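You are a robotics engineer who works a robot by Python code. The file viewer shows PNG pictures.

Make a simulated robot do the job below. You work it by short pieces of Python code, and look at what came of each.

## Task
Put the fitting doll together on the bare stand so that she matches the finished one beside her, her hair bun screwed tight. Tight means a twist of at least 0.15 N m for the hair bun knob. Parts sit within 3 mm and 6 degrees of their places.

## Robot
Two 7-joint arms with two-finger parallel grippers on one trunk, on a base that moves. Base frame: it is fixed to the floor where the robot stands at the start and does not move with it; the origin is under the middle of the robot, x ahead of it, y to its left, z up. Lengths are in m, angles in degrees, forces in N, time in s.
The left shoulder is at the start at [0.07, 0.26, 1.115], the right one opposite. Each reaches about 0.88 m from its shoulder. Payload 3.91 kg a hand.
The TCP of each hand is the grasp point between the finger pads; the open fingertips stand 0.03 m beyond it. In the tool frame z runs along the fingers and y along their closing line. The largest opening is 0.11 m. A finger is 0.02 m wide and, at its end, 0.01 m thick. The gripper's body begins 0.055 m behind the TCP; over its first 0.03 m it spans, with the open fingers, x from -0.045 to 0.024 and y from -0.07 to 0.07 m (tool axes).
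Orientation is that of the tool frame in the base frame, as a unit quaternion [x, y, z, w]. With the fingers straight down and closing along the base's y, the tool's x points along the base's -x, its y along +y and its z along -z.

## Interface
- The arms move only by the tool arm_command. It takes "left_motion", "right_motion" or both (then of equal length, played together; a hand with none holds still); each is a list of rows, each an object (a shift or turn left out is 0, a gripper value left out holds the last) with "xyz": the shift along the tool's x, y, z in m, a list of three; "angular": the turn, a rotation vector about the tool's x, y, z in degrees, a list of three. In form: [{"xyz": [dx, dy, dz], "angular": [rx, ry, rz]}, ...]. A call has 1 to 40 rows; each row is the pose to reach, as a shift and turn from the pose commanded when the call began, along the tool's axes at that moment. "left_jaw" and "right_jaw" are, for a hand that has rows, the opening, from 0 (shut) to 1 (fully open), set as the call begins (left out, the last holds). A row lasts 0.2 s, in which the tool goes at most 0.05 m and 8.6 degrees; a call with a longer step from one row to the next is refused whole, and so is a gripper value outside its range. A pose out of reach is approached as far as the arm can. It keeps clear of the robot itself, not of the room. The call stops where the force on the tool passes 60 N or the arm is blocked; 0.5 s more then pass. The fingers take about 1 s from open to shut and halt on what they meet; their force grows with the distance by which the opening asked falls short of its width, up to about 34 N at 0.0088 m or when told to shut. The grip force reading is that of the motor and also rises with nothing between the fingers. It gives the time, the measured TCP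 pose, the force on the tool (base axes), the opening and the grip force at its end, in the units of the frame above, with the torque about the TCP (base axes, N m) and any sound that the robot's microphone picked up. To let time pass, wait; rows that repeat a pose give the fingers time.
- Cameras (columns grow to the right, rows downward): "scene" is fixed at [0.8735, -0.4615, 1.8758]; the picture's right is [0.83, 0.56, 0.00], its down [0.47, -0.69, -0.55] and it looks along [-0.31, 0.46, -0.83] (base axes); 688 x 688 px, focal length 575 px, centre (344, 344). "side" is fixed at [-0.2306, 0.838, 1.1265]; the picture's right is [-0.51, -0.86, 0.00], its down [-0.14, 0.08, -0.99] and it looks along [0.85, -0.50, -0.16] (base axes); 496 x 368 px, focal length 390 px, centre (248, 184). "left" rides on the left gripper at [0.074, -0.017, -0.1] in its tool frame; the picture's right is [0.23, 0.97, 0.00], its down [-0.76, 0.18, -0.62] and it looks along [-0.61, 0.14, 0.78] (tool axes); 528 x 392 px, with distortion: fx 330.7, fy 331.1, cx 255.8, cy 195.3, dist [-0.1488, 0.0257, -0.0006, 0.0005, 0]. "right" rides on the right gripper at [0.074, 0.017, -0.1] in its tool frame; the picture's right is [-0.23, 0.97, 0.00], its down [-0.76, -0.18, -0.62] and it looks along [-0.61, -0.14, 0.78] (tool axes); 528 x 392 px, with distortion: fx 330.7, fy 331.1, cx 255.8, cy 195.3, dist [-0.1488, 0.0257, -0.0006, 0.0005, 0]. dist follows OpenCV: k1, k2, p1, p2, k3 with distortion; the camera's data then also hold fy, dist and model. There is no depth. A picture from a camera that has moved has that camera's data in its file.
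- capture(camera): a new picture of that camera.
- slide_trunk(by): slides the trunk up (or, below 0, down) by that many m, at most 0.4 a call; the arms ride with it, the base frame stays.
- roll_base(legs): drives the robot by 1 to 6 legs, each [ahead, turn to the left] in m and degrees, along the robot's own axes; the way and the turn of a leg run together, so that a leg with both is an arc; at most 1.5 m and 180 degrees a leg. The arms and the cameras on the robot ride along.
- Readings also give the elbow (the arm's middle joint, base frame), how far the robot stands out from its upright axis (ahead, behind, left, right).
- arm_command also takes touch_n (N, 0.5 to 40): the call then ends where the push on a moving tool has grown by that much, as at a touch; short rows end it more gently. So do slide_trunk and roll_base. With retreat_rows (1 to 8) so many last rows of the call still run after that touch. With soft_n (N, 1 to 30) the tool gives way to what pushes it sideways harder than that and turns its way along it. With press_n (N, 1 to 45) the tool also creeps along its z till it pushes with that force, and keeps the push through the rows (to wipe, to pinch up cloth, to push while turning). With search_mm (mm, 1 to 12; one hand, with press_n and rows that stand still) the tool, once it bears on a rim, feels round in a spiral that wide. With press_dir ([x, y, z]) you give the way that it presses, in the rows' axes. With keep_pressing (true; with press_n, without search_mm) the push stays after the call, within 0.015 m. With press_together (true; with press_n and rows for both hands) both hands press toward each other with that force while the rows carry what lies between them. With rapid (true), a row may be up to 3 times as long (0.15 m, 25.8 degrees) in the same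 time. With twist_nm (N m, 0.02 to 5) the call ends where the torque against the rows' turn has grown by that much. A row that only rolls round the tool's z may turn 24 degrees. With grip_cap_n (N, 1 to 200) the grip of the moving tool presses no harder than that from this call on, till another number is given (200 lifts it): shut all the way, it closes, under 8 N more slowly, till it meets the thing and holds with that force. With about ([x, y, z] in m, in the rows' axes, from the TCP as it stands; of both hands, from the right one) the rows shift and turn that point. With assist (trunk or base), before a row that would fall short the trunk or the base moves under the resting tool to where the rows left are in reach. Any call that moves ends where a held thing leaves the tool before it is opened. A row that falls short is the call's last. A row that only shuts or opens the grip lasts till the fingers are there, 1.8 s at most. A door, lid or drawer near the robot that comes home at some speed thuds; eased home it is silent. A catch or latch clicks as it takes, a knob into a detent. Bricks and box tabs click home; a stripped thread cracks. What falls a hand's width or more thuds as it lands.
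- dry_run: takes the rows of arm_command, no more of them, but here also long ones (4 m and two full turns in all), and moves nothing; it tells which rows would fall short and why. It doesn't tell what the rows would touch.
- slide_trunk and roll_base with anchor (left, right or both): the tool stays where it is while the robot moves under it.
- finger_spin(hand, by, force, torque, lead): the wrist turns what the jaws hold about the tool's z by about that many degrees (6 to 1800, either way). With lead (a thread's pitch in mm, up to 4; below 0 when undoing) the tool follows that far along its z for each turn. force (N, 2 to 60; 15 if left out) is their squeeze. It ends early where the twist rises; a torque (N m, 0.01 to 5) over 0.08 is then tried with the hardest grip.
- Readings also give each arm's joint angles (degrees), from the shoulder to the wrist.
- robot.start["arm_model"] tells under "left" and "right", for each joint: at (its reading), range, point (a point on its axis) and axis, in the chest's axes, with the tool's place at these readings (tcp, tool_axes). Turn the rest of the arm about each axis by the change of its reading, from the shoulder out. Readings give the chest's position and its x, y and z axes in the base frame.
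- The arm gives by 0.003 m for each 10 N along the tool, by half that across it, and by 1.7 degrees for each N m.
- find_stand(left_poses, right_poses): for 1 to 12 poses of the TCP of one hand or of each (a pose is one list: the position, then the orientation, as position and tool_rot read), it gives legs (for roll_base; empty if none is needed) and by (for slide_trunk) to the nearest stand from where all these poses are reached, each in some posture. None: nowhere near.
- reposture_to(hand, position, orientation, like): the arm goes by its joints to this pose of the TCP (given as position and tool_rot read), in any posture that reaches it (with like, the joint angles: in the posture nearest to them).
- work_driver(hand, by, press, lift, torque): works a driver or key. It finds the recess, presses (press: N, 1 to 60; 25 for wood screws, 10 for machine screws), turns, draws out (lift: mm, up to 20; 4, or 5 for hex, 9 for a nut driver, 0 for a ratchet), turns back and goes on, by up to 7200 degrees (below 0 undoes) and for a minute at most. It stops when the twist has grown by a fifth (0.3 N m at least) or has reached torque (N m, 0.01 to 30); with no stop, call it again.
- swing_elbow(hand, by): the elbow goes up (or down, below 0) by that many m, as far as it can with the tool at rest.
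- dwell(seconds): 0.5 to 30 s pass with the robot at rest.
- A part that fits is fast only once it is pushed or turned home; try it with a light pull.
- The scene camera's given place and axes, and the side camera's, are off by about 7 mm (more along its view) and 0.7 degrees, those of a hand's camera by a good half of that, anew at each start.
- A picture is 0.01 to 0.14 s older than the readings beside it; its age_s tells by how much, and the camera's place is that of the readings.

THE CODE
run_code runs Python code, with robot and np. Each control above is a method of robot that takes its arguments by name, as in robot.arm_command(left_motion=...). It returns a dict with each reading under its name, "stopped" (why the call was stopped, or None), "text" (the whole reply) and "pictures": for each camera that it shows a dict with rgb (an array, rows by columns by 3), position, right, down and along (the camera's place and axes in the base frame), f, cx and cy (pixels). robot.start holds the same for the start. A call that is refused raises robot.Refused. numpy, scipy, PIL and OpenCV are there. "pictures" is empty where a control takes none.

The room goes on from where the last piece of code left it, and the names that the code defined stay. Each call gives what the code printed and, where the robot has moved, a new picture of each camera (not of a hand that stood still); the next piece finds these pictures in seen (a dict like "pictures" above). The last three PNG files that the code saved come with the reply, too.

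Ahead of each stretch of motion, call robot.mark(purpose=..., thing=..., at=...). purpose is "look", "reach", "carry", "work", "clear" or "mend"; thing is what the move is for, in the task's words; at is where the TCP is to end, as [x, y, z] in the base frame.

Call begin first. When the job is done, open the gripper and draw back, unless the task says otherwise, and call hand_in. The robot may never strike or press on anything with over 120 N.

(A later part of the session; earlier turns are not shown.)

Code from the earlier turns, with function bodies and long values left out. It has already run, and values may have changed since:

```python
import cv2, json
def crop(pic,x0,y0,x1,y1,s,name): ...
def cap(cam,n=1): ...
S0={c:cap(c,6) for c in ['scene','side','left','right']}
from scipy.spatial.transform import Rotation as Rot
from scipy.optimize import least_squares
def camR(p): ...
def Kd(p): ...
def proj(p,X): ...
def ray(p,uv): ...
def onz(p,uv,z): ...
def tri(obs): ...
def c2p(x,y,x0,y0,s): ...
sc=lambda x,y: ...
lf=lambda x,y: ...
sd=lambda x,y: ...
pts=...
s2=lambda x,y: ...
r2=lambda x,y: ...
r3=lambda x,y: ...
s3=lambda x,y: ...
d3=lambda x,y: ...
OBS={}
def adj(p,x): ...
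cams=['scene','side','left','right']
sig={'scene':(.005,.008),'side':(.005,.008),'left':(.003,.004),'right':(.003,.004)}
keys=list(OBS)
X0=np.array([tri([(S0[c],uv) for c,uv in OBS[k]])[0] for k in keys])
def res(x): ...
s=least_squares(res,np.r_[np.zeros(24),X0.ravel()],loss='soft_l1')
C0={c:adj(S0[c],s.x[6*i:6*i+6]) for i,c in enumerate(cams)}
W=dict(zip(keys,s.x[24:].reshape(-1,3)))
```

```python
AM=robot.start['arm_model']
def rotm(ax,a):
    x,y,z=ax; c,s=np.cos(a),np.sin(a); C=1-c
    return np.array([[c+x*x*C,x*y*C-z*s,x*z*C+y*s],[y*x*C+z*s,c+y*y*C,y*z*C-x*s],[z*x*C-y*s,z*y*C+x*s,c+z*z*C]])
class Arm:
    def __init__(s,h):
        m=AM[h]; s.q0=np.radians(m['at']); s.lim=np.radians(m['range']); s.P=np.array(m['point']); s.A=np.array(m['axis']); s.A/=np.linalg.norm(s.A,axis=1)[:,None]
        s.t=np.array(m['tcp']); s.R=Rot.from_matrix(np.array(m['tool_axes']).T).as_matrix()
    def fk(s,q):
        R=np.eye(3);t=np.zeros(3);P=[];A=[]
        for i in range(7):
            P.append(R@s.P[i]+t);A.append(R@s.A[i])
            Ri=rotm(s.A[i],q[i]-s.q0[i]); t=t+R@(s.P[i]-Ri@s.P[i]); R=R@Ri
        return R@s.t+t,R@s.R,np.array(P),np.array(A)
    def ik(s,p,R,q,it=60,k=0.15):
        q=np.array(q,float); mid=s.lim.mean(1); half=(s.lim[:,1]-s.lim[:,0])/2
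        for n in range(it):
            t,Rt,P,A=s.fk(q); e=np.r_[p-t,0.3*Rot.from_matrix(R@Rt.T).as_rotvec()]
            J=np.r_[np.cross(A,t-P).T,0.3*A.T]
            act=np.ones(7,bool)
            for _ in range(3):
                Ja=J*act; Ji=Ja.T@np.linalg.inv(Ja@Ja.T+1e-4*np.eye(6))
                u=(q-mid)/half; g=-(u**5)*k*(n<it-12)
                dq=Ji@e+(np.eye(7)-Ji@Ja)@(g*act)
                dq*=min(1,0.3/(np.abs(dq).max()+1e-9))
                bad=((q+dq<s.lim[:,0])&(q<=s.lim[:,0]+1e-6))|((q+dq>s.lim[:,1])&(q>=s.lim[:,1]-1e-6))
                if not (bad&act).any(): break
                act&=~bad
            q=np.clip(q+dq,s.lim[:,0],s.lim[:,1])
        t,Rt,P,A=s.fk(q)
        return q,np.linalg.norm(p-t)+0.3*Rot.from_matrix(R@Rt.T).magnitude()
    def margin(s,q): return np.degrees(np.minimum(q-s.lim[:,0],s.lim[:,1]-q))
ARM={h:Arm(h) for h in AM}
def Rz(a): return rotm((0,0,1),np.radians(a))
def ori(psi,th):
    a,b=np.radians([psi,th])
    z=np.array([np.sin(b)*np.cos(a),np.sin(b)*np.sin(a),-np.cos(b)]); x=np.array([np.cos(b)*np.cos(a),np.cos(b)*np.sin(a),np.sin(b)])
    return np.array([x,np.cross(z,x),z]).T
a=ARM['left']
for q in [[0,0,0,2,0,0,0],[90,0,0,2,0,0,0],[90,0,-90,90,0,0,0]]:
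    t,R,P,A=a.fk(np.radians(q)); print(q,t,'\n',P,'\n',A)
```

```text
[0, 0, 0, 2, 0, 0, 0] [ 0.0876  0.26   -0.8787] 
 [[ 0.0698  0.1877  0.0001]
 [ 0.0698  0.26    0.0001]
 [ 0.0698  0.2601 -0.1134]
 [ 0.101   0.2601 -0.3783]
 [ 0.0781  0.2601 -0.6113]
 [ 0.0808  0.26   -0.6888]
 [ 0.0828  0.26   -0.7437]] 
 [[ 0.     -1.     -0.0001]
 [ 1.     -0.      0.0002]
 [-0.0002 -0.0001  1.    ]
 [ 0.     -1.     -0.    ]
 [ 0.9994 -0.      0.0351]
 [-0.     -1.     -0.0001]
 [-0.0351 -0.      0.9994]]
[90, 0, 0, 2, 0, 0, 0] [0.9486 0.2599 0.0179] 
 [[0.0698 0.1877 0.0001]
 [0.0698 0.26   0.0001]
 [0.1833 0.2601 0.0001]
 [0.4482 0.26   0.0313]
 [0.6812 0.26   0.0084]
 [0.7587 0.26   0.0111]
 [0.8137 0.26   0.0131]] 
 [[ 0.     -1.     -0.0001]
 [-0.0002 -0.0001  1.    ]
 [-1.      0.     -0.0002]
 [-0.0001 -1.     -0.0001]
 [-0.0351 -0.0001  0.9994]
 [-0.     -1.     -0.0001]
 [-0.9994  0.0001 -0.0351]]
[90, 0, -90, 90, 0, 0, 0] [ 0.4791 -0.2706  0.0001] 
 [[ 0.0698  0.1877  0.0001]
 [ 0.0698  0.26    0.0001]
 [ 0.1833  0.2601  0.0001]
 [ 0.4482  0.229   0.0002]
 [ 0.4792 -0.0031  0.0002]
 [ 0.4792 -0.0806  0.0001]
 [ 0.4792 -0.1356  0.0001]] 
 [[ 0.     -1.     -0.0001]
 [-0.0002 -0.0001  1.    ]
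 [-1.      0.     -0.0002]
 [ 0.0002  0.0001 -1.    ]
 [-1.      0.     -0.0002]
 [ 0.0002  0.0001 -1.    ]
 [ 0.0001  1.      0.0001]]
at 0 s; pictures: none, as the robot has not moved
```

```python
import time
rng=np.random.default_rng(0)
def tochest(base,p,R):
    Rb=Rz(base[2]); return Rb.T@(np.array(p)-np.array([base[0],base[1],base[3]])),Rb.T@R
seedsL=[np.radians(x) for x in ([90,30,-90,70,-30,0,0],[130,30,-125,80,-70,30,-50],[40,20,-20,80,0,-40,0])]
def best(h,base,g,psi,th,seeds=seedsL):
    R=ori(psi,th); p=np.array(g)-R[:,2]*0.02
    pc,Rc=tochest(base,p,R); b=(-99,None)
    for s_ in seeds:
        q,e=ARM[h].ik(pc,Rc,s_,it=36)
        m=ARM[h].margin(q).min() if e<1e-3 else -e*100
        if m>b[0]: b=(m,q)
        if m>15: break
    return b
tests=[((.467,-.44,.805),-82.5,45),((.467,-.43,.96),-82.5,45),((.467,-.43,1.13),-82.5,45),((.467,-.43,1.12),-60,0),((.467,-.43,1.0),7.5,45),
((.706,.376,.79),-16,45),((.7375,.459,.79),74,45),((.6,.24,.82),0,45),((.68,.53,.82),20,45),((.845,.148,.79),-10,45),((.893,.434,.85),20,45),((.86,.33,.88),-16,0),((.79,.43,.82),74,45),((.63,.356,.81),74,45),((.63,.356,.81),-16,45)]
t0=time.time()
for base in [(0.09,0,-20,1.116),(0.09,0,-40,1.116),(0.09,0,-40,1.25),(0.09,0,-40,1.0),(0.07,-.05,-30,1.2),(0.09,0,-55,1.2)]:
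    print(base,[int(best('left',base,*t)[0]) for t in tests])
print(time.time()-t0)
```

```text
(0.09, 0, -20, 1.116) [7, 8, 8, -16, -19, 26, 1, -3, 28, 42, 35, 8, 1, -3, 11]
(0.09, 0, -40, 1.116) [31, 29, 26, -1, -11, 15, 5, -6, 14, 29, 40, 0, -3, -4, 11]
(0.09, 0, -40, 1.25) [30, 32, 28, 0, -5, 31, 16, 8, 21, 45, 42, 13, 10, 2, 13]
(0.09, 0, -40, 1.0) [29, 27, 23, -4, -11, 10, -4, -15, 5, 17, 15, -10, -6, -11, 0]
(0.07, -0.05, -30, 1.2) [27, 28, 28, -2, -8, 34, 11, 6, 18, 48, 49, 12, 8, 0, 20]
(0.09, 0, -55, 1.2) [39, 24, 21, 14, -2, 13, 15, -5, 17, 34, 19, 15, 15, 5, 11]
4.716126918792725
at 0 s; pictures: none, as the robot has not moved
```

```python
tests=[((.467,-.44,.805),-82.5,45),((.467,-.43,.96),-82.5,45),((.467,-.43,1.13),-82.5,45),((.467,-.43,1.12),-82,0),((.467,-.43,1.0),97,0),((.467,-.43,1.0),-82,0),((.467,-.43,1.0),7.5,35),
((.706,.376,.79),-16,45),((.7375,.459,.79),74,45),((.6,.24,.82),0,45),((.68,.53,.82),20,45),((.845,.148,.79),-10,45),((.893,.434,.85),36,45),((.86,.33,.88),-106,0),((.79,.43,.82),74,45),((.63,.356,.81),-16,0),((.88,.48,.79),0,30)]
t0=time.time()
for base in [(0.09,0,-30,1.3),(0.09,0,-40,1.3),(0.09,0,-50,1.3),(0.09,0,-30,1.4),(0.09,0,-40,1.4),(0.07,-.08,-25,1.3),(0.07,-.08,-35,1.3),(0.07,-.08,-45,1.3),(0.07,-.08,-35,1.38),(0.05,-.15,-20,1.3),(0.05,-.15,-30,1.3)]:
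    print(base,[int(best('left',base,*t)[0]) for t in tests])
print(time.time()-t0)
```

```text
(0.09, 0, -30, 1.3) [16, 21, 20, -8, -7, -7, -7, 43, 16, 19, 35, 48, 50, 13, 14, 36, 41]
(0.09, 0, -40, 1.3) [29, 32, 30, 0, 1, 1, -2, 31, 23, 17, 16, 48, 46, 8, 17, 39, 43]
(0.09, 0, -50, 1.3) [41, 36, 26, 16, 10, 16, -2, 14, 35, 8, 17, 45, 35, 6, 27, 22, 34]
(0.09, 0, -30, 1.4) [6, 20, 20, -7, -8, -8, -6, 46, 33, 20, 42, 47, 44, 26, 29, 48, -2]
(0.09, 0, -40, 1.4) [22, 32, 31, 1, 0, 0, 0, 34, 36, 30, 36, 48, 47, 16, 31, 45, -2]
(0.07, -0.08, -25, 1.3) [24, 27, 26, -2, -2, -2, -2, 44, 28, 26, 39, 49, 46, 20, 24, 34, -3]
(0.07, -0.08, -35, 1.3) [35, 36, 27, 10, 10, 10, -5, 37, 33, 15, 31, 49, 48, 24, 27, 42, -2]
(0.07, -0.08, -45, 1.3) [43, 27, 17, 17, 13, 17, 0, 20, 40, 12, 15, 45, 39, 21, 34, 24, -4]
(0.07, -0.08, -35, 1.38) [31, 39, 30, 10, 9, 9, 0, 37, 40, 23, 37, 49, 30, 0, 31, 44, -6]
(0.05, -0.15, -20, 1.3) [29, 33, 31, 2, 2, 1, -4, 47, 30, 34, 44, 49, -1, -6, 15, 31, -10]
(0.05, -0.15, -30, 1.3) [41, 30, 21, 15, 13, 15, -2, 40, 40, 33, 35, 49, 18, -4, 31, 42, -8]
6.8488078117370605
at 0 s; pictures: none, as the robot has not moved
```

```python
nrm=np.array([0.9675,-0.253])
for uv in [(100,57),(100,67),(250,54),(250,66),(380,58),(380,70),(500,72),(500,82),(60,50),(15,68)]:
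    print(uv,[(z,round(float(onz(C0['right'],uv,z)[:2]@nrm),3)) for z in (0.78,0.5,0.3,0.1,0.0)], onz(C0['right'],uv,0.)[:2])
crop(S0['right'],0,0,528,130,2.5,'a.png')
crop(S0['side'],0,230,496,368,2.8,'b.png')
for base in [(0.072,-0.029,-44,1.286)]:
    print(base,[int(best('left',base,*t)[0]) for t in tests])
```

```text
(100, 57) [(0.78, 0.366), (0.5, 0.442), (0.3, 0.497), (0.1, 0.551), (0.0, 0.579)] [ 0.4224 -0.6719]
(100, 67) [(0.78, 0.379), (0.5, 0.465), (0.3, 0.525), (0.1, 0.586), (0.0, 0.617)] [ 0.4571 -0.6895]
(250, 54) [(0.78, 0.362), (0.5, 0.436), (0.3, 0.489), (0.1, 0.542), (0.0, 0.569)] [ 0.555  -0.1268]
(250, 66) [(0.78, 0.378), (0.5, 0.462), (0.3, 0.523), (0.1, 0.583), (0.0, 0.613)] [ 0.5978 -0.1371]
(380, 58) [(0.78, 0.358), (0.5, 0.43), (0.3, 0.482), (0.1, 0.533), (0.0, 0.559)] [0.6664 0.3401]
(380, 70) [(0.78, 0.375), (0.5, 0.457), (0.3, 0.516), (0.1, 0.574), (0.0, 0.604)] [0.7125 0.3386]
(500, 72) [(0.78, 0.36), (0.5, 0.433), (0.3, 0.486), (0.1, 0.538), (0.0, 0.564)] [0.8019 0.8368]
(500, 82) [(0.78, 0.375), (0.5, 0.457), (0.3, 0.516), (0.1, 0.575), (0.0, 0.604)] [0.8455 0.8443]
(60, 50) [(0.78, 0.354), (0.5, 0.423), (0.3, 0.472), (0.1, 0.521), (0.0, 0.546)] [ 0.3516 -0.8135]
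(15, 68) [(0.78, 0.375), (0.5, 0.458), (0.3, 0.517), (0.1, 0.576), (0.0, 0.605)] [ 0.3539 -1.039 ]
(0.072, -0.029, -44, 1.286) [39, 36, 28, 14, 11, 14, -2, 25, 31, 18, 17, 47, 42, 11, 24, 33, 27]
at 0 s; pictures: a.png, b.png
```

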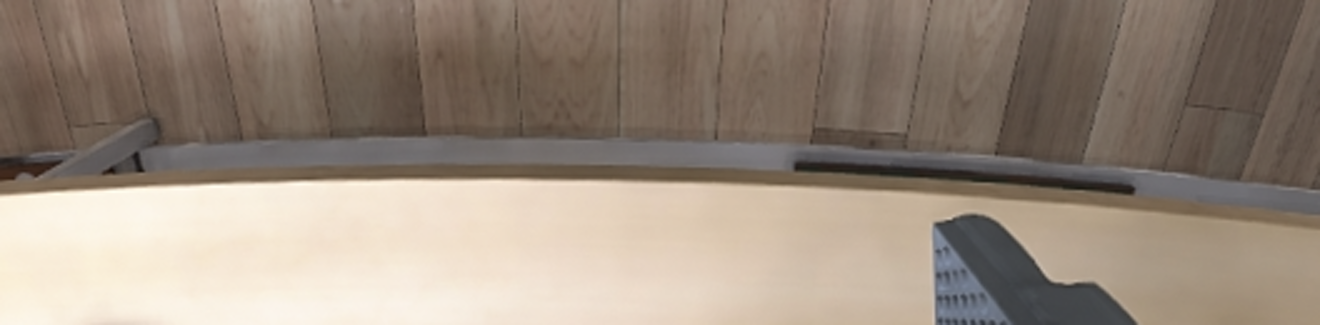

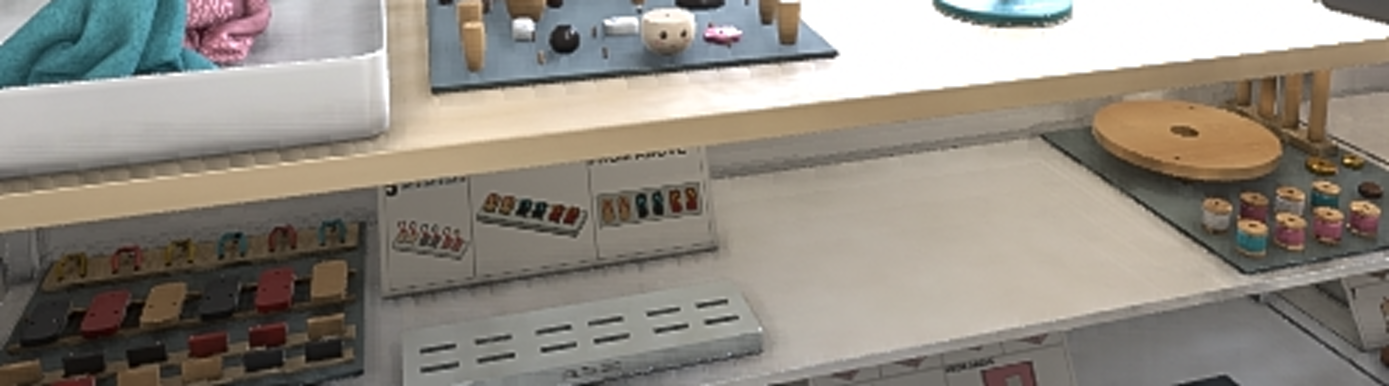

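```python
LOG=[]; VIEWS={'left':[], 'right':[]}
def keep(r,hands=('left','right'),n=3,tag=''):
    for h in hands:
        p=cap(h,n); p['tcp']=np.array(r[h+'_position']); p['q']=np.array(r[h+'_tool_rot']); p['tag']=tag; p['j']=np.array(r[h+'_joint angles']); p['grip']=r[h+'_grip_width']
        p['chest']=(np.array(r['chest position']),np.array(r['chest axes']))
        VIEWS[h].append(p)
for h in ('left','right'):
    p=S0[h]; r=robot.start; p['tcp']=np.array(r[h+'_position']); p['q']=np.array(r[h+'_tool_rot']); p['tag']='start'; p['j']=np.array(r[h+'_joint angles']); p['grip']=r[h+'_grip_width']; p['chest']=(np.array(r['chest position']),np.array(r['chest axes'])); VIEWS[h].append(p)
robot.mark(purpose='reach',thing='doll parts on the mat',at=[0.557,0.342,1.26])
r=robot.slide_trunk(by=0.17); print(r['text']); keep(r,tag='trunk')
robot.mark(purpose='reach',thing='doll parts and bare stand',at=[0.72,-0.174,1.26])
r=robot.roll_base(legs=[[0.09,-44]]); print(r['text']); keep(r,tag='base'); LAST=r
```

```text
time_s: 2.7
left_position: [0.5582, 0.3427, 1.2604]
left_tool_rot: [0.0, 1.0, 0.0, -0.001]
left_wrist_force: [0.2, -0.6, 0.6]
left_ft_torque: [0.01, -0.01, 0.01]
left_grip_width: 0.1099
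left_gripper_force: 0.0
left_joint angles: [134.7, 29.7, -128.8, 81.8, -83.8, 39.1, 130.9]
left_elbow: [0.3262, 0.4291, 1.5093]
right_position: [0.3121, -0.0523, 1.2991]
right_tool_rot: [0.0, 1.0, 0.001, 0.001]
right_wrist_force: [-0.6, -0.7, 0.1]
right_ft_torque: [0.02, 0.01, -0.02]
right_grip_width: 0.1099
right_gripper_force: 0.0
right_joint angles: [131.0, 10.5, -73.8, 122.8, -83.7, 45.9, -148.9]
right_elbow: [0.3492, -0.2989, 1.54]
trunk travel left (down, up): [-0.795, 0.145]
robot x, y, heading: [0.0003, -0.0008, -0.4]
stands out: [0.613, 0.284, 0.511, 0.374]
chest position: [-0.0001, 0.0003, 1.2851]
chest axes: [[1.0, 0.0, -0.0005], [0.0, 1.0, -0.0002], [0.0005, 0.0002, 1.0]]
time_s: 5.9
left_position: [0.7212, -0.1744, 1.2611]
left_tool_rot: [0.376, 0.927, 0.0, 0.0]
left_wrist_force: [1.4, 0.0, -0.1]
left_ft_torque: [-0.04, -0.03, 0.0]
left_grip_width: 0.1099
left_gripper_force: 0.0
left_joint angles: [134.8, 29.7, -128.6, 81.8, -83.9, 39.0, 130.9]
left_elbow: [0.6132, 0.0475, 1.5134]
right_position: [0.27, -0.2897, 1.2994]
right_tool_rot: [0.376, 0.927, 0.0, 0.0]
right_wrist_force: [-0.4, -0.1, 0.1]
right_ft_torque: [-0.01, -0.01, 0.05]
right_grip_width: 0.1099
right_gripper_force: 0.0
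right_joint angles: [131.0, 10.5, -73.9, 122.8, -83.7, 45.8, -149.0]
right_elbow: [0.126, -0.4917, 1.5395]
trunk travel left (down, up): [-0.795, 0.145]
robot x, y, heading: [0.0857, -0.0333, -44.2]
stands out: [0.611, 0.284, 0.512, 0.374]
chest position: [0.083, -0.0317, 1.2848]
chest axes: [[0.7173, -0.6968, 0.0002], [0.6968, 0.7173, -0.0005], [0.0002, 0.0005, 1.0]]
at 6 s; pictures: scene, right, left, side
```

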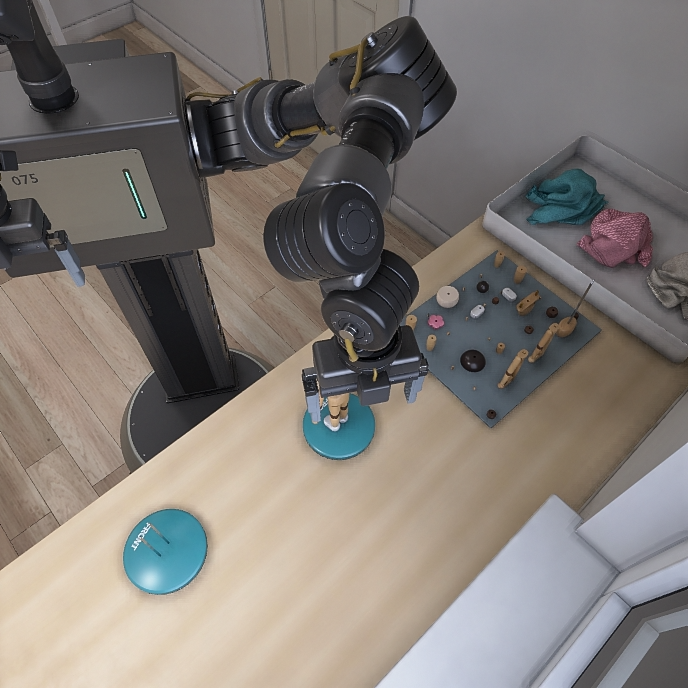

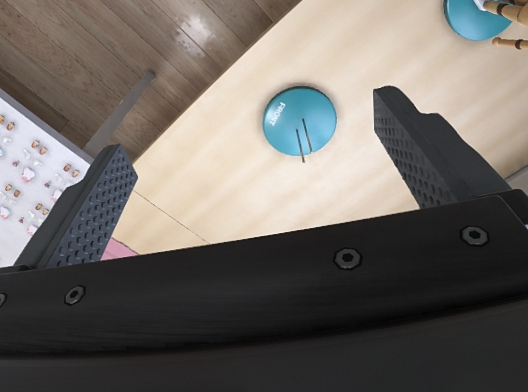

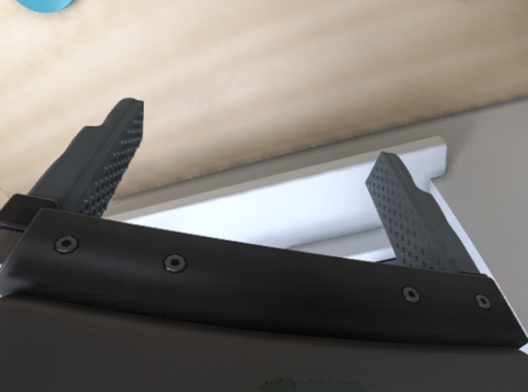

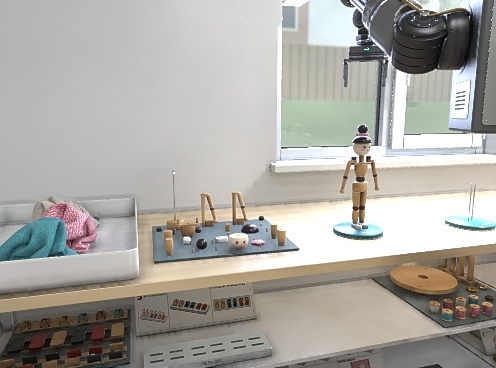

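```python
def Rq(q): return Rot.from_quat(q).as_matrix()
for h in VIEWS:
    for p in VIEWS[h]:
        R=Rq(p['q']); t,Rf,_,_=ARM[h].fk(np.radians(p['j'])); cp,ca=p['chest']; ca=np.array(ca)
        print(h,p['tag'],'cam in tool',R.T@(p['position']-p['tcp']),np.degrees(Rot.from_matrix(R.T@camR(p)).as_rotvec()),'fk-tcp',cp+ca.T@t-p['tcp'],p['q'])
print(LAST['left_position'],LAST['left_tool_rot'],LAST['left_joint angles'])
crop(VIEWS['left'][1],130,0,400,200,4,'a.png')
crop(VIEWS['right'][1],0,0,528,260,2.5,'b.png')
```

```text
left start cam in tool [ 0.0726 -0.0164 -0.1009] [-32.4837 -25.7773  73.7   ] fk-tcp [-0.      0.0001  0.0019] [0. 1. 0. 0.]
left trunk cam in tool [ 0.0737 -0.0157 -0.1013] [-32.5215 -25.8134  73.662 ] fk-tcp [-0.0005  0.     -0.0001] [ 0.     1.     0.    -0.001]
left base cam in tool [ 0.0736 -0.0171 -0.1006] [-32.5033 -25.7604  73.7554] fk-tcp [ 0.0002 -0.0009  0.0007] [0.376 0.927 0.    0.   ]
right start cam in tool [ 0.0758  0.0187 -0.0999] [-27.147  -34.6011  98.7381] fk-tcp [-0.0017  0.0009  0.0014] [0.    1.    0.001 0.001]
right trunk cam in tool [ 0.0738  0.0179 -0.0994] [-27.2277 -34.4646  98.7899] fk-tcp [-0.0001 -0.0003  0.0009] [0.    1.    0.001 0.001]
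right base cam in tool [ 0.076   0.0189 -0.0995] [-27.3629 -34.6291  98.7263] fk-tcp [0.0003 0.0022 0.0002] [0.376 0.927 0.    0.   ]
[0.7212, -0.1744, 1.2611] [0.376, 0.927, 0.0, 0.0] [134.8, 29.7, -128.6, 81.8, -83.9, 39.0, 130.9]
at 6 s; pictures: a.png, b.png
```

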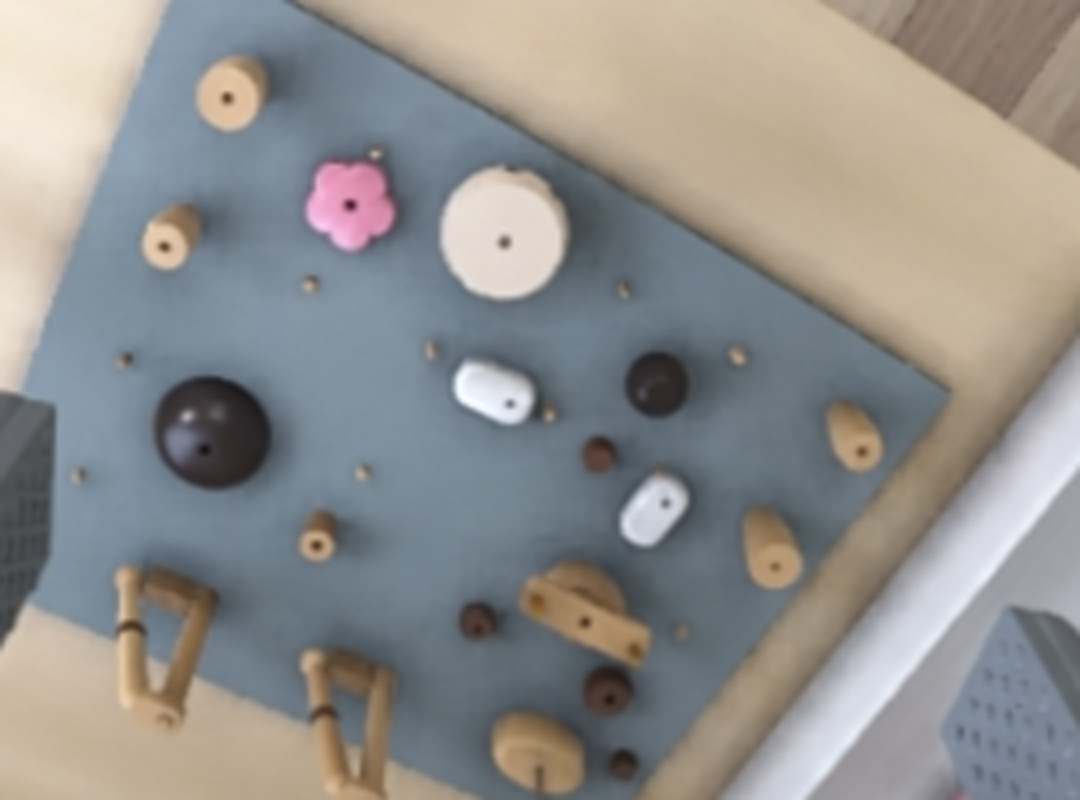

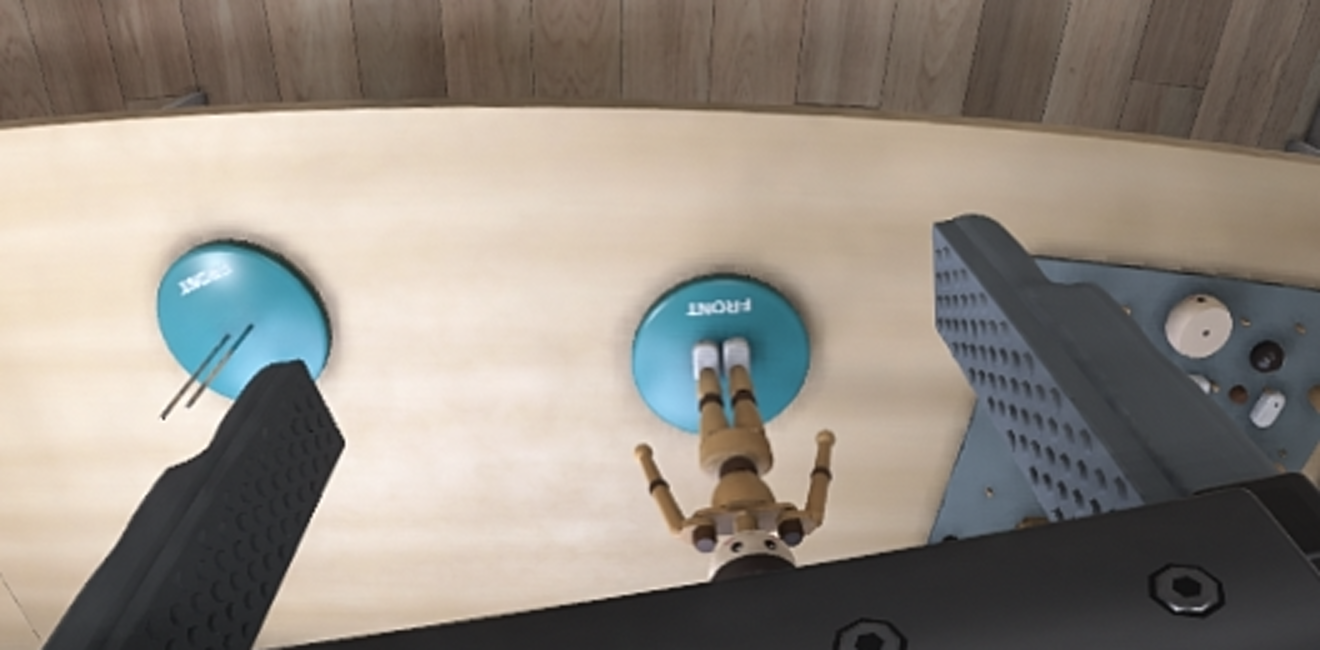

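```python
from scipy.spatial.transform import Slerp, RotationSpline
from scipy.interpolate import CubicSpline, PchipInterpolator
BASE=(0.083,-0.0317,-44.17,1.285)
CMD={'left':(np.array([0.7212,-0.1744,1.2611]),ori(180-44.17,0)),'right':(np.array([0.270,-0.2897,1.2994]),ori(180-44.17,0))}
def ori3(psi,th,roll=0): return ori(psi,th)@Rz(roll)
def ikpath(h,poses,q):
    out=[]
    for p,R in poses:
        pc,Rc=tochest(BASE,p,R); q,e=ARM[h].ik(pc,Rc,q,it=20); out.append((q,e))
    return out
seedsR=[np.radians(x) for x in ([131,10,-74,122,-83,46,-149],[20,20,-20,100,0,0,0],[60,40,-70,100,-30,0,90],[0,30,0,100,0,0,-90])]
for roll in (90,-90):
  for z in (0.9,0.95):
    for th in (80,90,100):
        vd=7.5; psi=vd+18*(1 if roll==-90 else -1)
        R=ori3(psi,th,roll); cam=np.array([0.4675-0.24*np.cos(np.radians(vd)),-0.428-0.24*np.sin(np.radians(vd)),z])
        p=cam-R@np.array([0.074,0.017,-0.1]); pc,Rc=tochest(BASE,p,R)
        o=[ARM['right'].ik(pc,Rc,s_) for s_ in seedsR]; o=[(ARM['right'].margin(q).min() if e<1e-3 else -e*100,np.degrees(q).round()) for q,e in o]
        print(roll,z,th,R[:,0].round(2),p,max(o,key=lambda a:a[0]))
```

```text
90 0.9 80 [-0.18 -0.98  0.  ] [ 0.3428 -0.4051  0.8994] (np.float64(28.916060493268894), array([ 15.,  36., -75., 115.,  36., -20., -67.]))
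90 0.9 90 [-0.18 -0.98  0.  ] [ 0.3414 -0.4048  0.917 ] (np.float64(31.447255716720594), array([ 12.,  35., -73., 113.,  39.,  -8., -69.]))
90 0.9 100 [-0.18 -0.98  0.  ] [ 0.337  -0.404   0.9341] (np.float64(34.509223038174504), array([ 10.,  33., -71., 109.,  41.,   5., -69.]))
90 0.95 80 [-0.18 -0.98  0.  ] [ 0.3428 -0.4051  0.9494] (np.float64(20.055788398273418), array([ 15.,  37., -72., 124.,  35., -28., -70.]))
90 0.95 90 [-0.18 -0.98  0.  ] [ 0.3414 -0.4048  0.967 ] (np.float64(22.21385242210396), array([ 13.,  36., -71., 122.,  37., -15., -72.]))
90 0.95 100 [-0.18 -0.98  0.  ] [ 0.337  -0.404   0.9841] (np.float64(24.9016697895233), array([ 10.,  35., -69., 119.,  39.,  -3., -73.]))
-90 0.9 80 [-0.43  0.9   0.  ] [ 0.3476 -0.485   0.8659] (np.float64(52.41596080858015), array([ 22.,  38., -46.,  87., -29.,  23., 120.]))
-90 0.9 90 [-0.43  0.9   0.  ] [ 0.3517 -0.4831  0.883 ] (np.float64(54.16161659723977), array([ 20.,  36., -43.,  84., -27.,  32., 118.]))
-90 0.9 100 [-0.43  0.9   0.  ] [ 0.353  -0.4824  0.9006] (np.float64(55.70378337329201), array([ 18.,  33., -40.,  81., -26.,  42., 116.]))
-90 0.95 80 [-0.43  0.9   0.  ] [ 0.3476 -0.485   0.9159] (np.float64(46.00349401226321), array([ 22.,  41., -43.,  96., -30.,  18., 126.]))
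-90 0.95 90 [-0.43  0.9   0.  ] [ 0.3517 -0.4831  0.933 ] (np.float64(47.97600302082557), array([ 20.,  39., -40.,  94., -27.,  26., 124.]))
-90 0.95 100 [-0.43  0.9   0.  ] [ 0.353  -0.4824  0.9506] (np.float64(49.6134091097033), array([ 17.,  35., -37.,  91., -25.,  35., 122.]))
at 6 s; pictures: none, as the robot has not moved
```

```python
def rounded(P,rad):
    # polyline with corners rounded by quadratic Beziers; returns dense points and a waypoint parameter
    P=[np.array(p,float) for p in P]; out=[];par=[]
    n=len(P); L=[np.linalg.norm(P[i+1]-P[i]) for i in range(n-1)]
    if np.isscalar(rad): rad=[rad]*(n-2)
    cur=P[0];cu=0.
    for i in range(1,n):
        if i<n-1 and L[i-1]>1e-6 and L[i]>1e-6:
            ra=min(rad[i-1],L[i-1]*(0.5 if i>1 else 0.8)); rb=min(rad[i-1],L[i]*(0.5 if i<n-2 else 0.8))
            a=P[i]+(P[i-1]-P[i])*ra/L[i-1]; b=P[i]+(P[i+1]-P[i])*rb/L[i]; ua=i-ra/L[i-1]; ub=i+rb/L[i]
        else: a=b=P[i];ua=ub=i
        for t in np.linspace(0,1,40,endpoint=False): out.append(cur+(a-cur)*t);par.append(cu+(ua-cu)*t)
        if ub>ua:
            for t in np.linspace(0,1,40,endpoint=False):
                out.append((1-t)**2*a+2*t*(1-t)*P[i]+t*t*b);par.append((1-t)**2*ua+2*t*(1-t)*i+t*t*ub)
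        cur=b;cu=ub
    out.append(P[-1]);par.append(n-1)
    return np.array(out),np.array(par)
def path(wps,rad=0.06,vmax=0.044,wmax=7.8,n=None,ease=(2.5,3.5),off=np.zeros(3)):
    # wps: (point, R); the point rides on the tool at off; returns TCP poses, one a row
    P,u=rounded([w[0] for w in wps],rad)
    sl=Slerp(np.arange(len(wps)),Rot.from_matrix([w[1] for w in wps])); Rs=sl(np.clip(u,0,len(wps)-1))
    T=P-Rs.apply(off)
    d=np.maximum(np.linalg.norm(np.diff(T,axis=0),axis=1)/vmax,np.degrees((Rs[:-1].inv()*Rs[1:]).magnitude())/wmax)
    s=np.r_[0,np.cumsum(d+1e-9)]; S=s[-1]
    def prof(N):
        k=np.arange(N)+.5; return np.minimum(1,np.minimum((k+.3)/max(ease[0],1e-3),(N-k)/max(ease[1],1e-3)))
    N=1
    while prof(N).sum()<S: N+=1
    if n: N=max(N,n)
    v=prof(N); si=np.cumsum(v)/v.sum()*S
    Ti=np.c_[[np.interp(si,s,T[:,k]) for k in range(3)]].T; Ri=sl(np.clip(np.interp(si,s,u),0,len(wps)-1)).as_matrix()
    return list(zip(Ti,Ri))
def rows(h,poses):
    p0,R0=CMD[h]
    return [{'xyz':[float(v) for v in R0.T@(p-p0)],'angular':[float(v) for v in np.degrees(Rot.from_matrix(R0.T@R).as_rotvec())]} for p,R in poses]
def brief(r,hands):
    print('t',r['time_s'],'stopped',r['stopped'])
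    for h in hands:
        p,R=CMD[h]
        print(h,'pos',r[h+'_position'],'-cmd mm',(1000*(np.array(r[h+'_position'])-p)).round(1),'rot err',np.degrees(Rot.from_matrix(Rq(r[h+'_tool_rot'])@R.T).as_rotvec()).round(2),'F',r[h+'_wrist_force'],'T',r[h+'_ft_torque'],'grip',r[h+'_grip_width'],r[h+'_gripper_force'],'j',r[h+'_joint angles'])
    std=('time_s','left_','right_','trunk travel','robot x','stands out','chest ')
    ex=[l for l in r['text'].split('\n') if not l.startswith(std)]
    if ex: print('  >>',' | '.join(ex))
def go(left=None,right=None,tag='',pics=3,**kw):
    global LAST
    a=dict(kw); hands=[]
    for h,ps in (('left',left),('right',right)):
        if ps is not None: a[h+'_motion']=rows(h,ps); hands.append(h)
    r=robot.arm_command(**a); LAST=r
    for h,ps in (('left',left),('right',right)):
        if ps is not None: CMD[h]=ps[-1] if not r['stopped'] else (np.array(r[h+'_position']),ps[-1][1] if Rot.from_matrix(Rq(r[h+'_tool_rot'])@ps[-1][1].T).magnitude()<0.01 else Rq(r[h+'_tool_rot']))
    LOG.append((tag,{k:v for k,v in r.items() if k!='pictures'},{h:CMD[h] for h in CMD}))
    brief(r,hands)
    if pics:
        keep(r,hands,pics,tag)
        for h in hands: VIEWS[h][-1]['cmd']=CMD[h]
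    return r
def dry(left=None,right=None):
    a={h+'_motion':rows(h,ps) for h,ps in (('left',left),('right',right)) if ps is not None}
    print(robot.dry_run(**a)['text'])
def mount(h):
    p=VIEWS[h][2]; R=Rq(p['q']); return np.array([0.074,-0.017 if h=='left' else 0.017,-0.1]),R.T@camR(p)
def simcam(h,p,R):
    t,Rc=mount(h); q=dict(VIEWS[h][0]); q['position']=p+R@t; q['right'],q['down'],q['along']=(R@Rc).T; return q
vd=7.5
RR=ori3(vd-14,103,90); cam=np.array([0.4675-0.25*np.cos(np.radians(vd)),-0.428-0.25*np.sin(np.radians(vd)),0.93]); PR=cam-RR@np.array([0.074,0.017,-0.1])
print(PR, proj(simcam('right',PR,RR),[[.4675,-.428,z] for z in (0.797,0.85,0.92,0.96,1.0,1.095,1.15)]).round())
RL=ori(-16,45); PL=np.array([0.585,0.385,1.0])
pl=path([CMD['left'],(np.array([0.70,0.15,1.24]),ori(50,22)),(PL,RL)],rad=0.2)
pr=path([CMD['right'],(PR,RR)])
N=max(len(pl),len(pr)); pl=path([CMD['left'],(np.array([0.70,0.15,1.24]),ori(50,22)),(PL,RL)],rad=0.2,n=N); pr=path([CMD['right'],(PR,RR)],n=N)
print(N); dry(pl,pr)
for h,ps in (('left',pl),('right',pr)):
    o=ikpath(h,ps,np.radians(LAST[h+'_joint angles']))
    for (q,e),(p,R) in list(zip(o,ps))[::3]+[(o[-1],ps[-1])]: print(h,p.round(3),np.degrees(q).round(),round(e,4))
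```

```text
[ 0.321  -0.3977  0.9691] [[562.  12.]
 [478.  19.]
 [370.  30.]
 [311.  38.]
 [257.  47.]
 [149.  68.]
 [ 99.  80.]]
23
left hand would fall short: row 7, 8, 9, 10, 11, 12, 13, 14, 15, 16, 17, 18, 19, 20, 21, 22, 23 (row 7: joint 3, 5 at its end (1 is at the shoulder); short by 0.01 m and 3.0 degrees; another posture of the arm reaches the last pose; with assist the robot looks for a place from which the rows are in reach)
right hand would fall short: row 8, 9, 10, 11, 12, 13, 14, 15, 16, 17, 18, 19, 20, 21, 22, 23 (row 8: joint 4 at its end (1 is at the shoulder); short by 0.016 m and 7.0 degrees; another posture of the arm reaches the last pose; with assist the robot looks for a place from which the rows are in reach)
left [ 0.721 -0.165  1.261] [ 137.   30. -132.   84.  -81.   41.  130.] 0.0
left [ 0.716 -0.088  1.255] [ 144.   35. -139.   96.  -83.   39.  109.] 0.0
left [ 0.709 -0.003  1.248] [ 153.   41. -147.  109.  -84.   34.   88.] 0.0052
left [0.698 0.078 1.23 ] [ 157.   48. -147.  127.  -84.   24.   78.] 0.0651
left [0.681 0.158 1.198] [ 158.   49. -147.  144.  -84.   17.   71.] 0.1008
left [0.652 0.245 1.139] [ 143.   59. -147.  144.  -84.   -4.   52.] 0.2319
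left [0.614 0.325 1.061] [  44.  139. -109.  141.    8.  -27.  -68.] 0.0
left [0.587 0.381 1.004] [  56.  137. -136.  126.   27.   -6.  -97.] 0.0
left [0.585 0.385 1.   ] [  56.  137. -137.  125.   29.   -4.  -99.] 0.0
right [ 0.271 -0.291  1.294] [ 141.   12.  -87.  124.  -69.   46. -149.] 0.0
right [ 0.278 -0.306  1.25 ] [ 145.    5.  -94.  134.  -66.   31. -151.] 0.0
right [ 0.285 -0.322  1.201] [ 159.  -12. -110.  144.  -51.    7. -149.] 0.0
right [ 0.293 -0.338  1.152] [ 137.  -23. -107.  144.  -84.   -7. -146.] 0.0584
right [ 0.3   -0.354  1.104] [ 130.  -23. -125.  144.  -84.  -34. -157.] 0.1441
right [ 0.308 -0.37   1.055] [ 123.  -23. -145.  144.  -84.  -65. -168.] 0.2209
right [ 0.315 -0.386  1.006] [ 112.  -23. -147.  129.  -84.  -75. -172.] 0.315
right [ 0.321 -0.397  0.971] [  80.   -6. -147.   91.  -84. -115. -172.] 0.4144
right [ 0.321 -0.398  0.969] [  79.   -7. -147.   90.  -84. -115. -172.] 0.4188
at 6 s; pictures: scene, side
```

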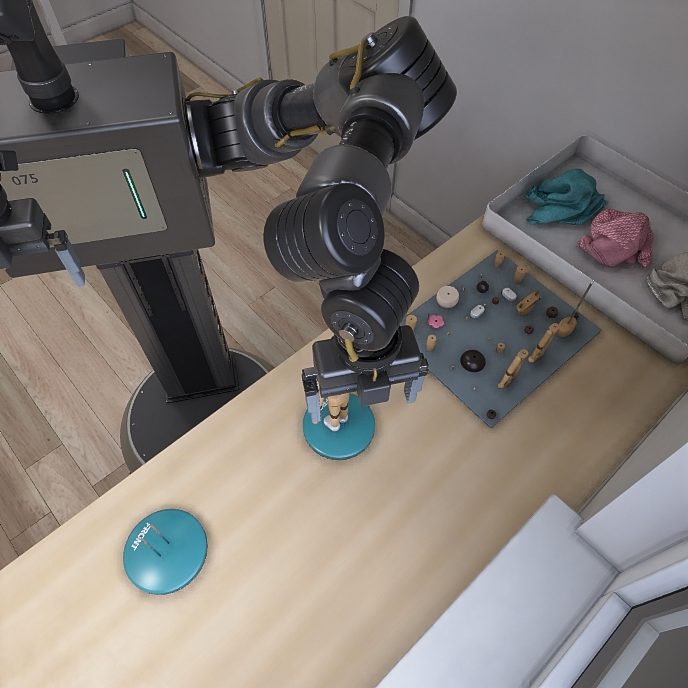

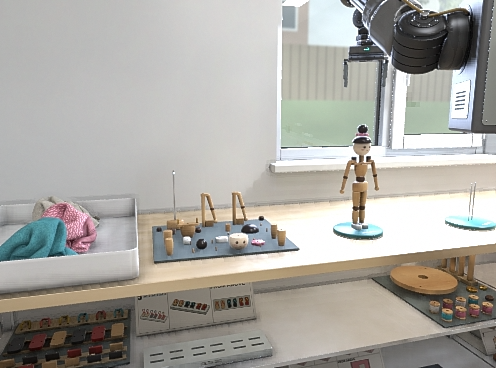

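```python
def family(h,p,R,N=40):
    pc,Rc=tochest(BASE,p,R); A=ARM[h]; out=[]
    for i in range(N):
        q,e=A.ik(pc,Rc,rng.uniform(A.lim[:,0],A.lim[:,1]),it=30,k=0.0)
        if e<5e-4: out.append(q)
    return out
def elbow(h,q):
    t,R,P,A=ARM[h].fk(q); return Rz(BASE[2])@P[3]+np.array([BASE[0],BASE[1],BASE[3]])
def fkw(h,q):
    t,R,P,A=ARM[h].fk(q); Rb=Rz(BASE[2]); return Rb@t+np.array([BASE[0],BASE[1],BASE[3]]),Rb@R
for nm,g,psi,th in [('hover',(0.62,0.38,1.0),-16,45),('hover2',(0.62,0.33,1.0),20,45),('shoeA',(.706,.376,.79),-16,45),('shoeB',(.7375,.459,.79),74,45),('over',(.66,-.04,1.16),-40,45),('over2',(.72,-.06,1.16),-40,45),('standhi',(.467,-.43,.96),-82.5,45),('standlo',(.467,-.43,.805),-82.5,45),('top',(.467,-.43,1.11),-82.5,0)]:
    R=ori(psi,th); f=family('left',np.array(g)-R[:,2]*.02,R,30); f.sort(key=lambda q:elbow('left',q)[2])
    print(nm)
    for q in f[::max(1,len(f)//6)]: print('   ',np.degrees(q).round(),elbow('left',q).round(2),round(ARM['left'].margin(q).min()))
```

```text
hover
    [ -50.   21.   98.  123.  -84.  -10. -107.] [0.24 0.41 1.07] 0
    [ -50.   21.   98.  123.  -84.  -10. -107.] [0.24 0.41 1.07] 0
    [ -51.   21.   98.  123.  -84.  -10. -107.] [0.24 0.41 1.07] 0
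    [ -56.   20.   94.  123.  -76.   -9. -106.] [0.22 0.42 1.09] 8
    [  -0.  109. -130.  123.   83.  -10.  -89.] [0.55 0.38 1.39] 1
    [  -0.  109. -130.  123.   83.  -10.  -89.] [0.55 0.38 1.39] 1
    [  58.  140. -129.  124.   18.   -4.  -95.] [0.32 0.46 1.41] 7
    [  25.  119. -136.  123.   62.   -7.  -91.] [0.49 0.41 1.43] 11
hover2
shoeA
    [ -14.   17.   96.   81.  -78.  -37. -163.] [0.35 0.27 0.94] 6
    [ 36.  25. 132.  91.   4. -99.  67.] [0.57 0.11 1.  ] 15
    [ -40.   23.   62.   88.  -47.  -13. -141.] [0.29 0.37 1.02] 26
    [ 121.  144. -141.   91.  -17.   -4. -122.] [0.31 0.44 1.11] 3
    [ 117.  139. -147.   91.   -9.   -3. -116.] [0.33 0.46 1.14] 0
    [-49.  83. -53.  87.  55. -17. -74.] [0.54 0.4  1.22] 17
    [-61.  81. -37.  87.  51. -16. -76.] [0.53 0.41 1.23] 5
    [-66.  80. -30.  87.  49. -15. -77.] [0.53 0.42 1.23] 0
shoeB
    [  9.  18.  63.  76.  59. -48. 172.] [0.46 0.16 0.94] 0
    [  -6.   24.   43.   76.   60.  -64. -164.] [0.43 0.24 0.95] 8
    [ -15.   29.   35.   78.   51.  -73. -143.] [0.41 0.29 0.97] 29
    [ 36.  16. 100.  80.  41. -25. 139.] [0.56 0.06 1.  ] 33
    [-31.  45.  33.  80. -39. -77. -44.] [0.43 0.38 1.05] 35
    [-33.  61.  15.  76. -60. -64.  -5.] [0.5  0.39 1.12] 24
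    [166. 102. 146.  77. -58. -44.  23.] [0.57 0.37 1.19] 1
    [  71.   76. -147.   79.  -45.  -28.   45.] [0.64 0.3  1.23] 0
over
over2
    [110.  76. -87. 142. -84. -22. -22.] [0.65 0.29 1.33] 0
    [110.  76. -87. 142. -84. -22. -22.] [0.65 0.29 1.33] 0
    [-28. 110.  38. 141. -64. -24. -24.] [0.62 0.3  1.4 ] 3
    [126.  -5. 107. 142.  84. -22. -44.] [ 0.54 -0.11  1.5 ] 0
    [127.  -5. 108. 142.  83. -22. -44.] [ 0.53 -0.11  1.5 ] 1
    [-16. 146. -16. 140.  -5. -28. -32.] [0.55 0.19 1.57] 1
    [-16. 147. -17. 140.  -3. -28. -32.] [0.55 0.18 1.58] 0
    [-16. 147. -17. 140.  -3. -28. -32.] [0.55 0.18 1.58] 0
    [155.  17. 146. 140.  26. -27. -37.] [0.52 0.08 1.6 ] 1
standhi
    [ 12. -22. -17. 110.  15. -86. 142.] [ 0.28 -0.07  0.95] 1
    [ 12. -23. -11. 110.  -7. -86. 158.] [ 0.28 -0.07  0.95] 0
    [ 13. -22. -21. 110.  30. -86. 131.] [ 0.29 -0.08  0.95] 1
    [ 21. -23. -27. 105.  82. -87.  88.] [ 0.31 -0.11  0.98] 0
    [ 63.  19. -76. 108. -56. -51. -69.] [ 0.62 -0.06  1.12] 28
    [ 66.  19. -80. 108. -54. -50. -68.] [ 0.62 -0.06  1.14] 30
standlo
    [  12.   -2.  -26.   91.  -20.  -56. -170.] [0.37 0.01 0.92] 2
    [  5. -20.  -6.  91. -12. -60. 155.] [ 0.27 -0.03  0.93] 3
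    [  5. -21.  -5.  91. -11. -60. 153.] [ 0.26 -0.04  0.94] 2
    [  5. -22.  -4.  91. -11. -60. 152.] [ 0.26 -0.04  0.94] 1
    [  22.   10.  -45.   90.  -22.  -51. -145.] [0.46 0.02 0.94] 27
    [  29.   14.  -56.   90.  -21.  -49. -133.] [0.5  0.02 0.97] 37
    [  50.   19.  -90.   91.  -15.  -44. -103.] [ 0.58 -0.02  1.05] 42
top
    [ 109.   -7. -102.   68.  -84.   23.  -54.] [ 0.52 -0.19  1.4 ] 0
    [ 129.  -15. -142.   81.  -30.   45.  -25.] [ 0.45 -0.18  1.49] 5
    [ 131.  -17. -147.   82.  -21.   46.  -20.] [ 0.43 -0.18  1.5 ] 0
    [ 131.  -17. -147.   82.  -21.   46.  -20.] [ 0.43 -0.18  1.5 ] 0
    [ 131.  -17. -147.   82.  -21.   46.  -20.] [ 0.43 -0.18  1.5 ] 0
at 6 s; pictures: none, as the robot has not moved
```

```python
def brot(ax,a):
    K=np.array([[0,-ax[2],ax[1]],[ax[2],0,-ax[0]],[-ax[1],ax[0],0]])
    return np.eye(3)+np.sin(a)[:,None,None]*K+(1-np.cos(a))[:,None,None]*(K@K)
def bfk(A,Q):
    N=len(Q);R=np.tile(np.eye(3),(N,1,1));t=np.zeros((N,3));P=np.zeros((N,7,3));X=np.zeros((N,7,3))
    for i in range(7):
        P[:,i]=R@A.P[i]+t;X[:,i]=R@A.A[i];Ri=brot(A.A[i],Q[:,i]-A.q0[i])
        t=t+np.einsum('nij,nj->ni',R,A.P[i]-Ri@A.P[i]);R=R@Ri
    return R@A.t+t,R@A.R,P,X
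def bik(A,p,R,Q,it=25):
    for n in range(it):
        t,Rt,P,X=bfk(A,Q); e=np.c_[p-t,0.3*Rot.from_matrix(R@Rt.transpose(0,2,1)).as_rotvec()]
        J=np.concatenate([np.cross(X,t[:,None]-P),0.3*X],2).transpose(0,2,1)
        dq=np.einsum('nji,nj->ni',J,np.linalg.solve(J@J.transpose(0,2,1)+1e-4*np.eye(6),e[...,None])[...,0])
        dq*=np.minimum(1,0.5/(np.abs(dq).max(1)+1e-9))[:,None]
        Q=np.clip(Q+dq,A.lim[:,0],A.lim[:,1])
    t,Rt,P,X=bfk(A,Q); return Q,np.linalg.norm(p-t,axis=1)+0.3*Rot.from_matrix(R@Rt.transpose(0,2,1)).magnitude()
DOLL=np.array([0.592,-0.044])
DP=np.array([[0.592,-0.044,z,0.027] for z in np.arange(0.8,1.085,0.02)]+[[0.592,-0.044,1.095,0.013]]+[[0.592+s*0.13*a,-0.044+s*a,z,0.012] for s in (1,-1) for a,z in ((0.035,1.005),(0.045,0.98),(0.055,0.95),(0.066,0.912))])
def links(h,base,Q):
    t,R,P,X=bfk(ARM[h],np.atleast_2d(Q)); Rb=Rz(base[2]); o=np.array([base[0],base[1],base[3]])
    S,E,W5,W6=[P[:,i]@Rb.T+o for i in (1,3,4,5)]; T=t@Rb.T+o; Rw=Rb@R
    pts=[];rad=[]
    for a,b,r0,r1,n in ((S,E,.06,.068,6),(E,W5,.062,.06,5),(W5,W6,.06,.052,3)):
        for u in np.linspace(0,1,n): pts.append(a+(b-a)*u);rad.append(r0+(r1-r0)*u)
    pts.append(T-Rw[:,:,2]*.13);rad.append(.04)
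    return np.stack(pts,1),np.array(rad),E
def dollclr(h,base,Q):
    pts,rad,E=links(h,base,Q)
    d=np.linalg.norm(pts[:,:,None]-DP[None,None,:,:3],axis=3)-rad[None,:,None]-DP[None,None,:,3]
    return d.min((1,2))
def marg(h,Q): A=ARM[h]; return np.degrees(np.minimum(Q-A.lim[:,0],A.lim[:,1]-Q)).min(-1)
def cloud(h,base,g,psi,th,N=150,d=0.02):
    R=ori(psi,th); pc,Rc=tochest(base,np.array(g)-R[:,2]*d,R); A=ARM[h]
    lo=np.radians([-60,-20,-147,20,-80,-100,-170]);hi=np.radians([160,85,90,140,80,100,170])
    Q,e=bik(A,pc,Rc,rng.uniform(lo,hi,(N,7))); return Q[e<1e-3]
keyp=[('slo',(.467,-.44,.805),-82.5,45),('smid',(.467,-.43,.96),-82.5,45),('shi',(.467,-.43,1.13),-82.5,45),('top',(.467,-.43,1.11),-82,0),('over',(.64,-.06,1.16),-40,30),('front',(.43,-.05,1.0),-50,35),
('shA',(.706,.376,.79),-16,45),('shB',(.7375,.459,.79),74,45),('thA',(.6,.24,.82),10,45),('pel',(.893,.434,.85),25,45),('capB',(.88,.48,.79),25,40),('arm',(.86,.33,.88),-106,0)]
def report(base):
    s=''
    for nm,g,psi,th in keyp:
        Q=cloud('left',base,g,psi,th,100)
        if not len(Q): s+=f' {nm}:--'; continue
        m=marg('left',Q); c=dollclr('left',base,Q); i=np.argmax(np.minimum(m,c*250))
        s+=f' {nm}:{m[i]:.0f}/{c[i]*100:.0f}({c.min()*100:.0f})'
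    print(base,s)
t0=time.time()
for base in [BASE,(0.083,-0.0317,-44,1.42),(0.0,0.0,-44,1.285),(0.0,0.0,-44,1.38),(0.0,-0.05,-25,1.3),(0.0,-0.12,-25,1.3),(0.0,-0.12,-25,1.38),(0.05,-0.12,-10,1.33),(-0.03,0.05,-60,1.33),(0.04,-0.06,-30,1.38)]: report(base)
print(time.time()-t0)
```

```text
(0.083, -0.0317, -44.17, 1.285)  slo:14/7(-9) smid:28/11(-9) shi:27/19(7) top:14/25(23) over:-- front:-- shA:25/27(4) shB:37/21(-2) thA:16/17(-6) pel:57/27(4) capB:53/26(10) arm:19/19(14)
(0.083, -0.0317, -44, 1.42)  slo:17/7(0) smid:30/10(-1) shi:33/20(3) top:15/31(28) over:-- front:-- shA:39/33(13) shB:48/24(8) thA:29/17(8) pel:39/29(13) capB:-- arm:32/18(17)
(0.0, 0.0, -44, 1.285)  slo:21/8(-2) smid:27/11(-2) shi:39/21(4) top:9/30(29) over:16/14(14) front:-- shA:44/33(8) shB:42/25(5) thA:24/17(5) pel:50/30(11) capB:22/26(21) arm:19/21(19)
(0.0, 0.0, -44, 1.38)  slo:24/9(5) smid:31/10(3) shi:42/21(5) top:10/32(31) over:15/14(14) front:-- shA:50/33(14) shB:39/24(13) thA:41/17(14) pel:8/24(23) capB:-- arm:--
(0.0, -0.05, -25, 1.3)  slo:20/8(5) smid:25/9(4) shi:27/18(6) top:-- over:26/14(14) front:-- shA:71/33(13) shB:45/23(13) thA:32/17(5) pel:-- capB:-- arm:--
(0.0, -0.12, -25, 1.3)  slo:28/9(2) smid:29/10(2) shi:37/19(5) top:4/30(29) over:23/14(14) front:-- shA:59/33(14) shB:32/22(14) thA:35/17(2) pel:-- capB:-- arm:--
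(0.0, -0.12, -25, 1.38)  slo:26/10(7) smid:28/11(5) shi:38/18(7) top:4/32(31) over:24/14(14) front:-- shA:33/21(21) shB:-- thA:49/17(6) pel:-- capB:-- arm:--
(0.05, -0.12, -10, 1.33)  slo:13/8(6) smid:17/7(4) shi:17/16(7) top:-- over:28/14(14) front:-- shA:57/33(16) shB:18/21(19) thA:39/17(5) pel:-- capB:-- arm:--
(-0.03, 0.05, -60, 1.33)  slo:21/8(0) smid:27/11(-0) shi:38/20(4) top:13/30(28) over:13/14(14) front:-- shA:32/31(11) shB:45/18(8) thA:30/17(11) pel:35/25(15) capB:-- arm:--
(0.04, -0.06, -30, 1.38)  slo:22/9(4) smid:28/10(2) shi:33/17(4) top:-- over:15/14(14) front:-- shA:59/33(14) shB:38/23(13) thA:42/17(4) pel:-- capB:-- arm:--
3.5632643699645996
at 6 s; pictures: none, as the robot has not moved
```

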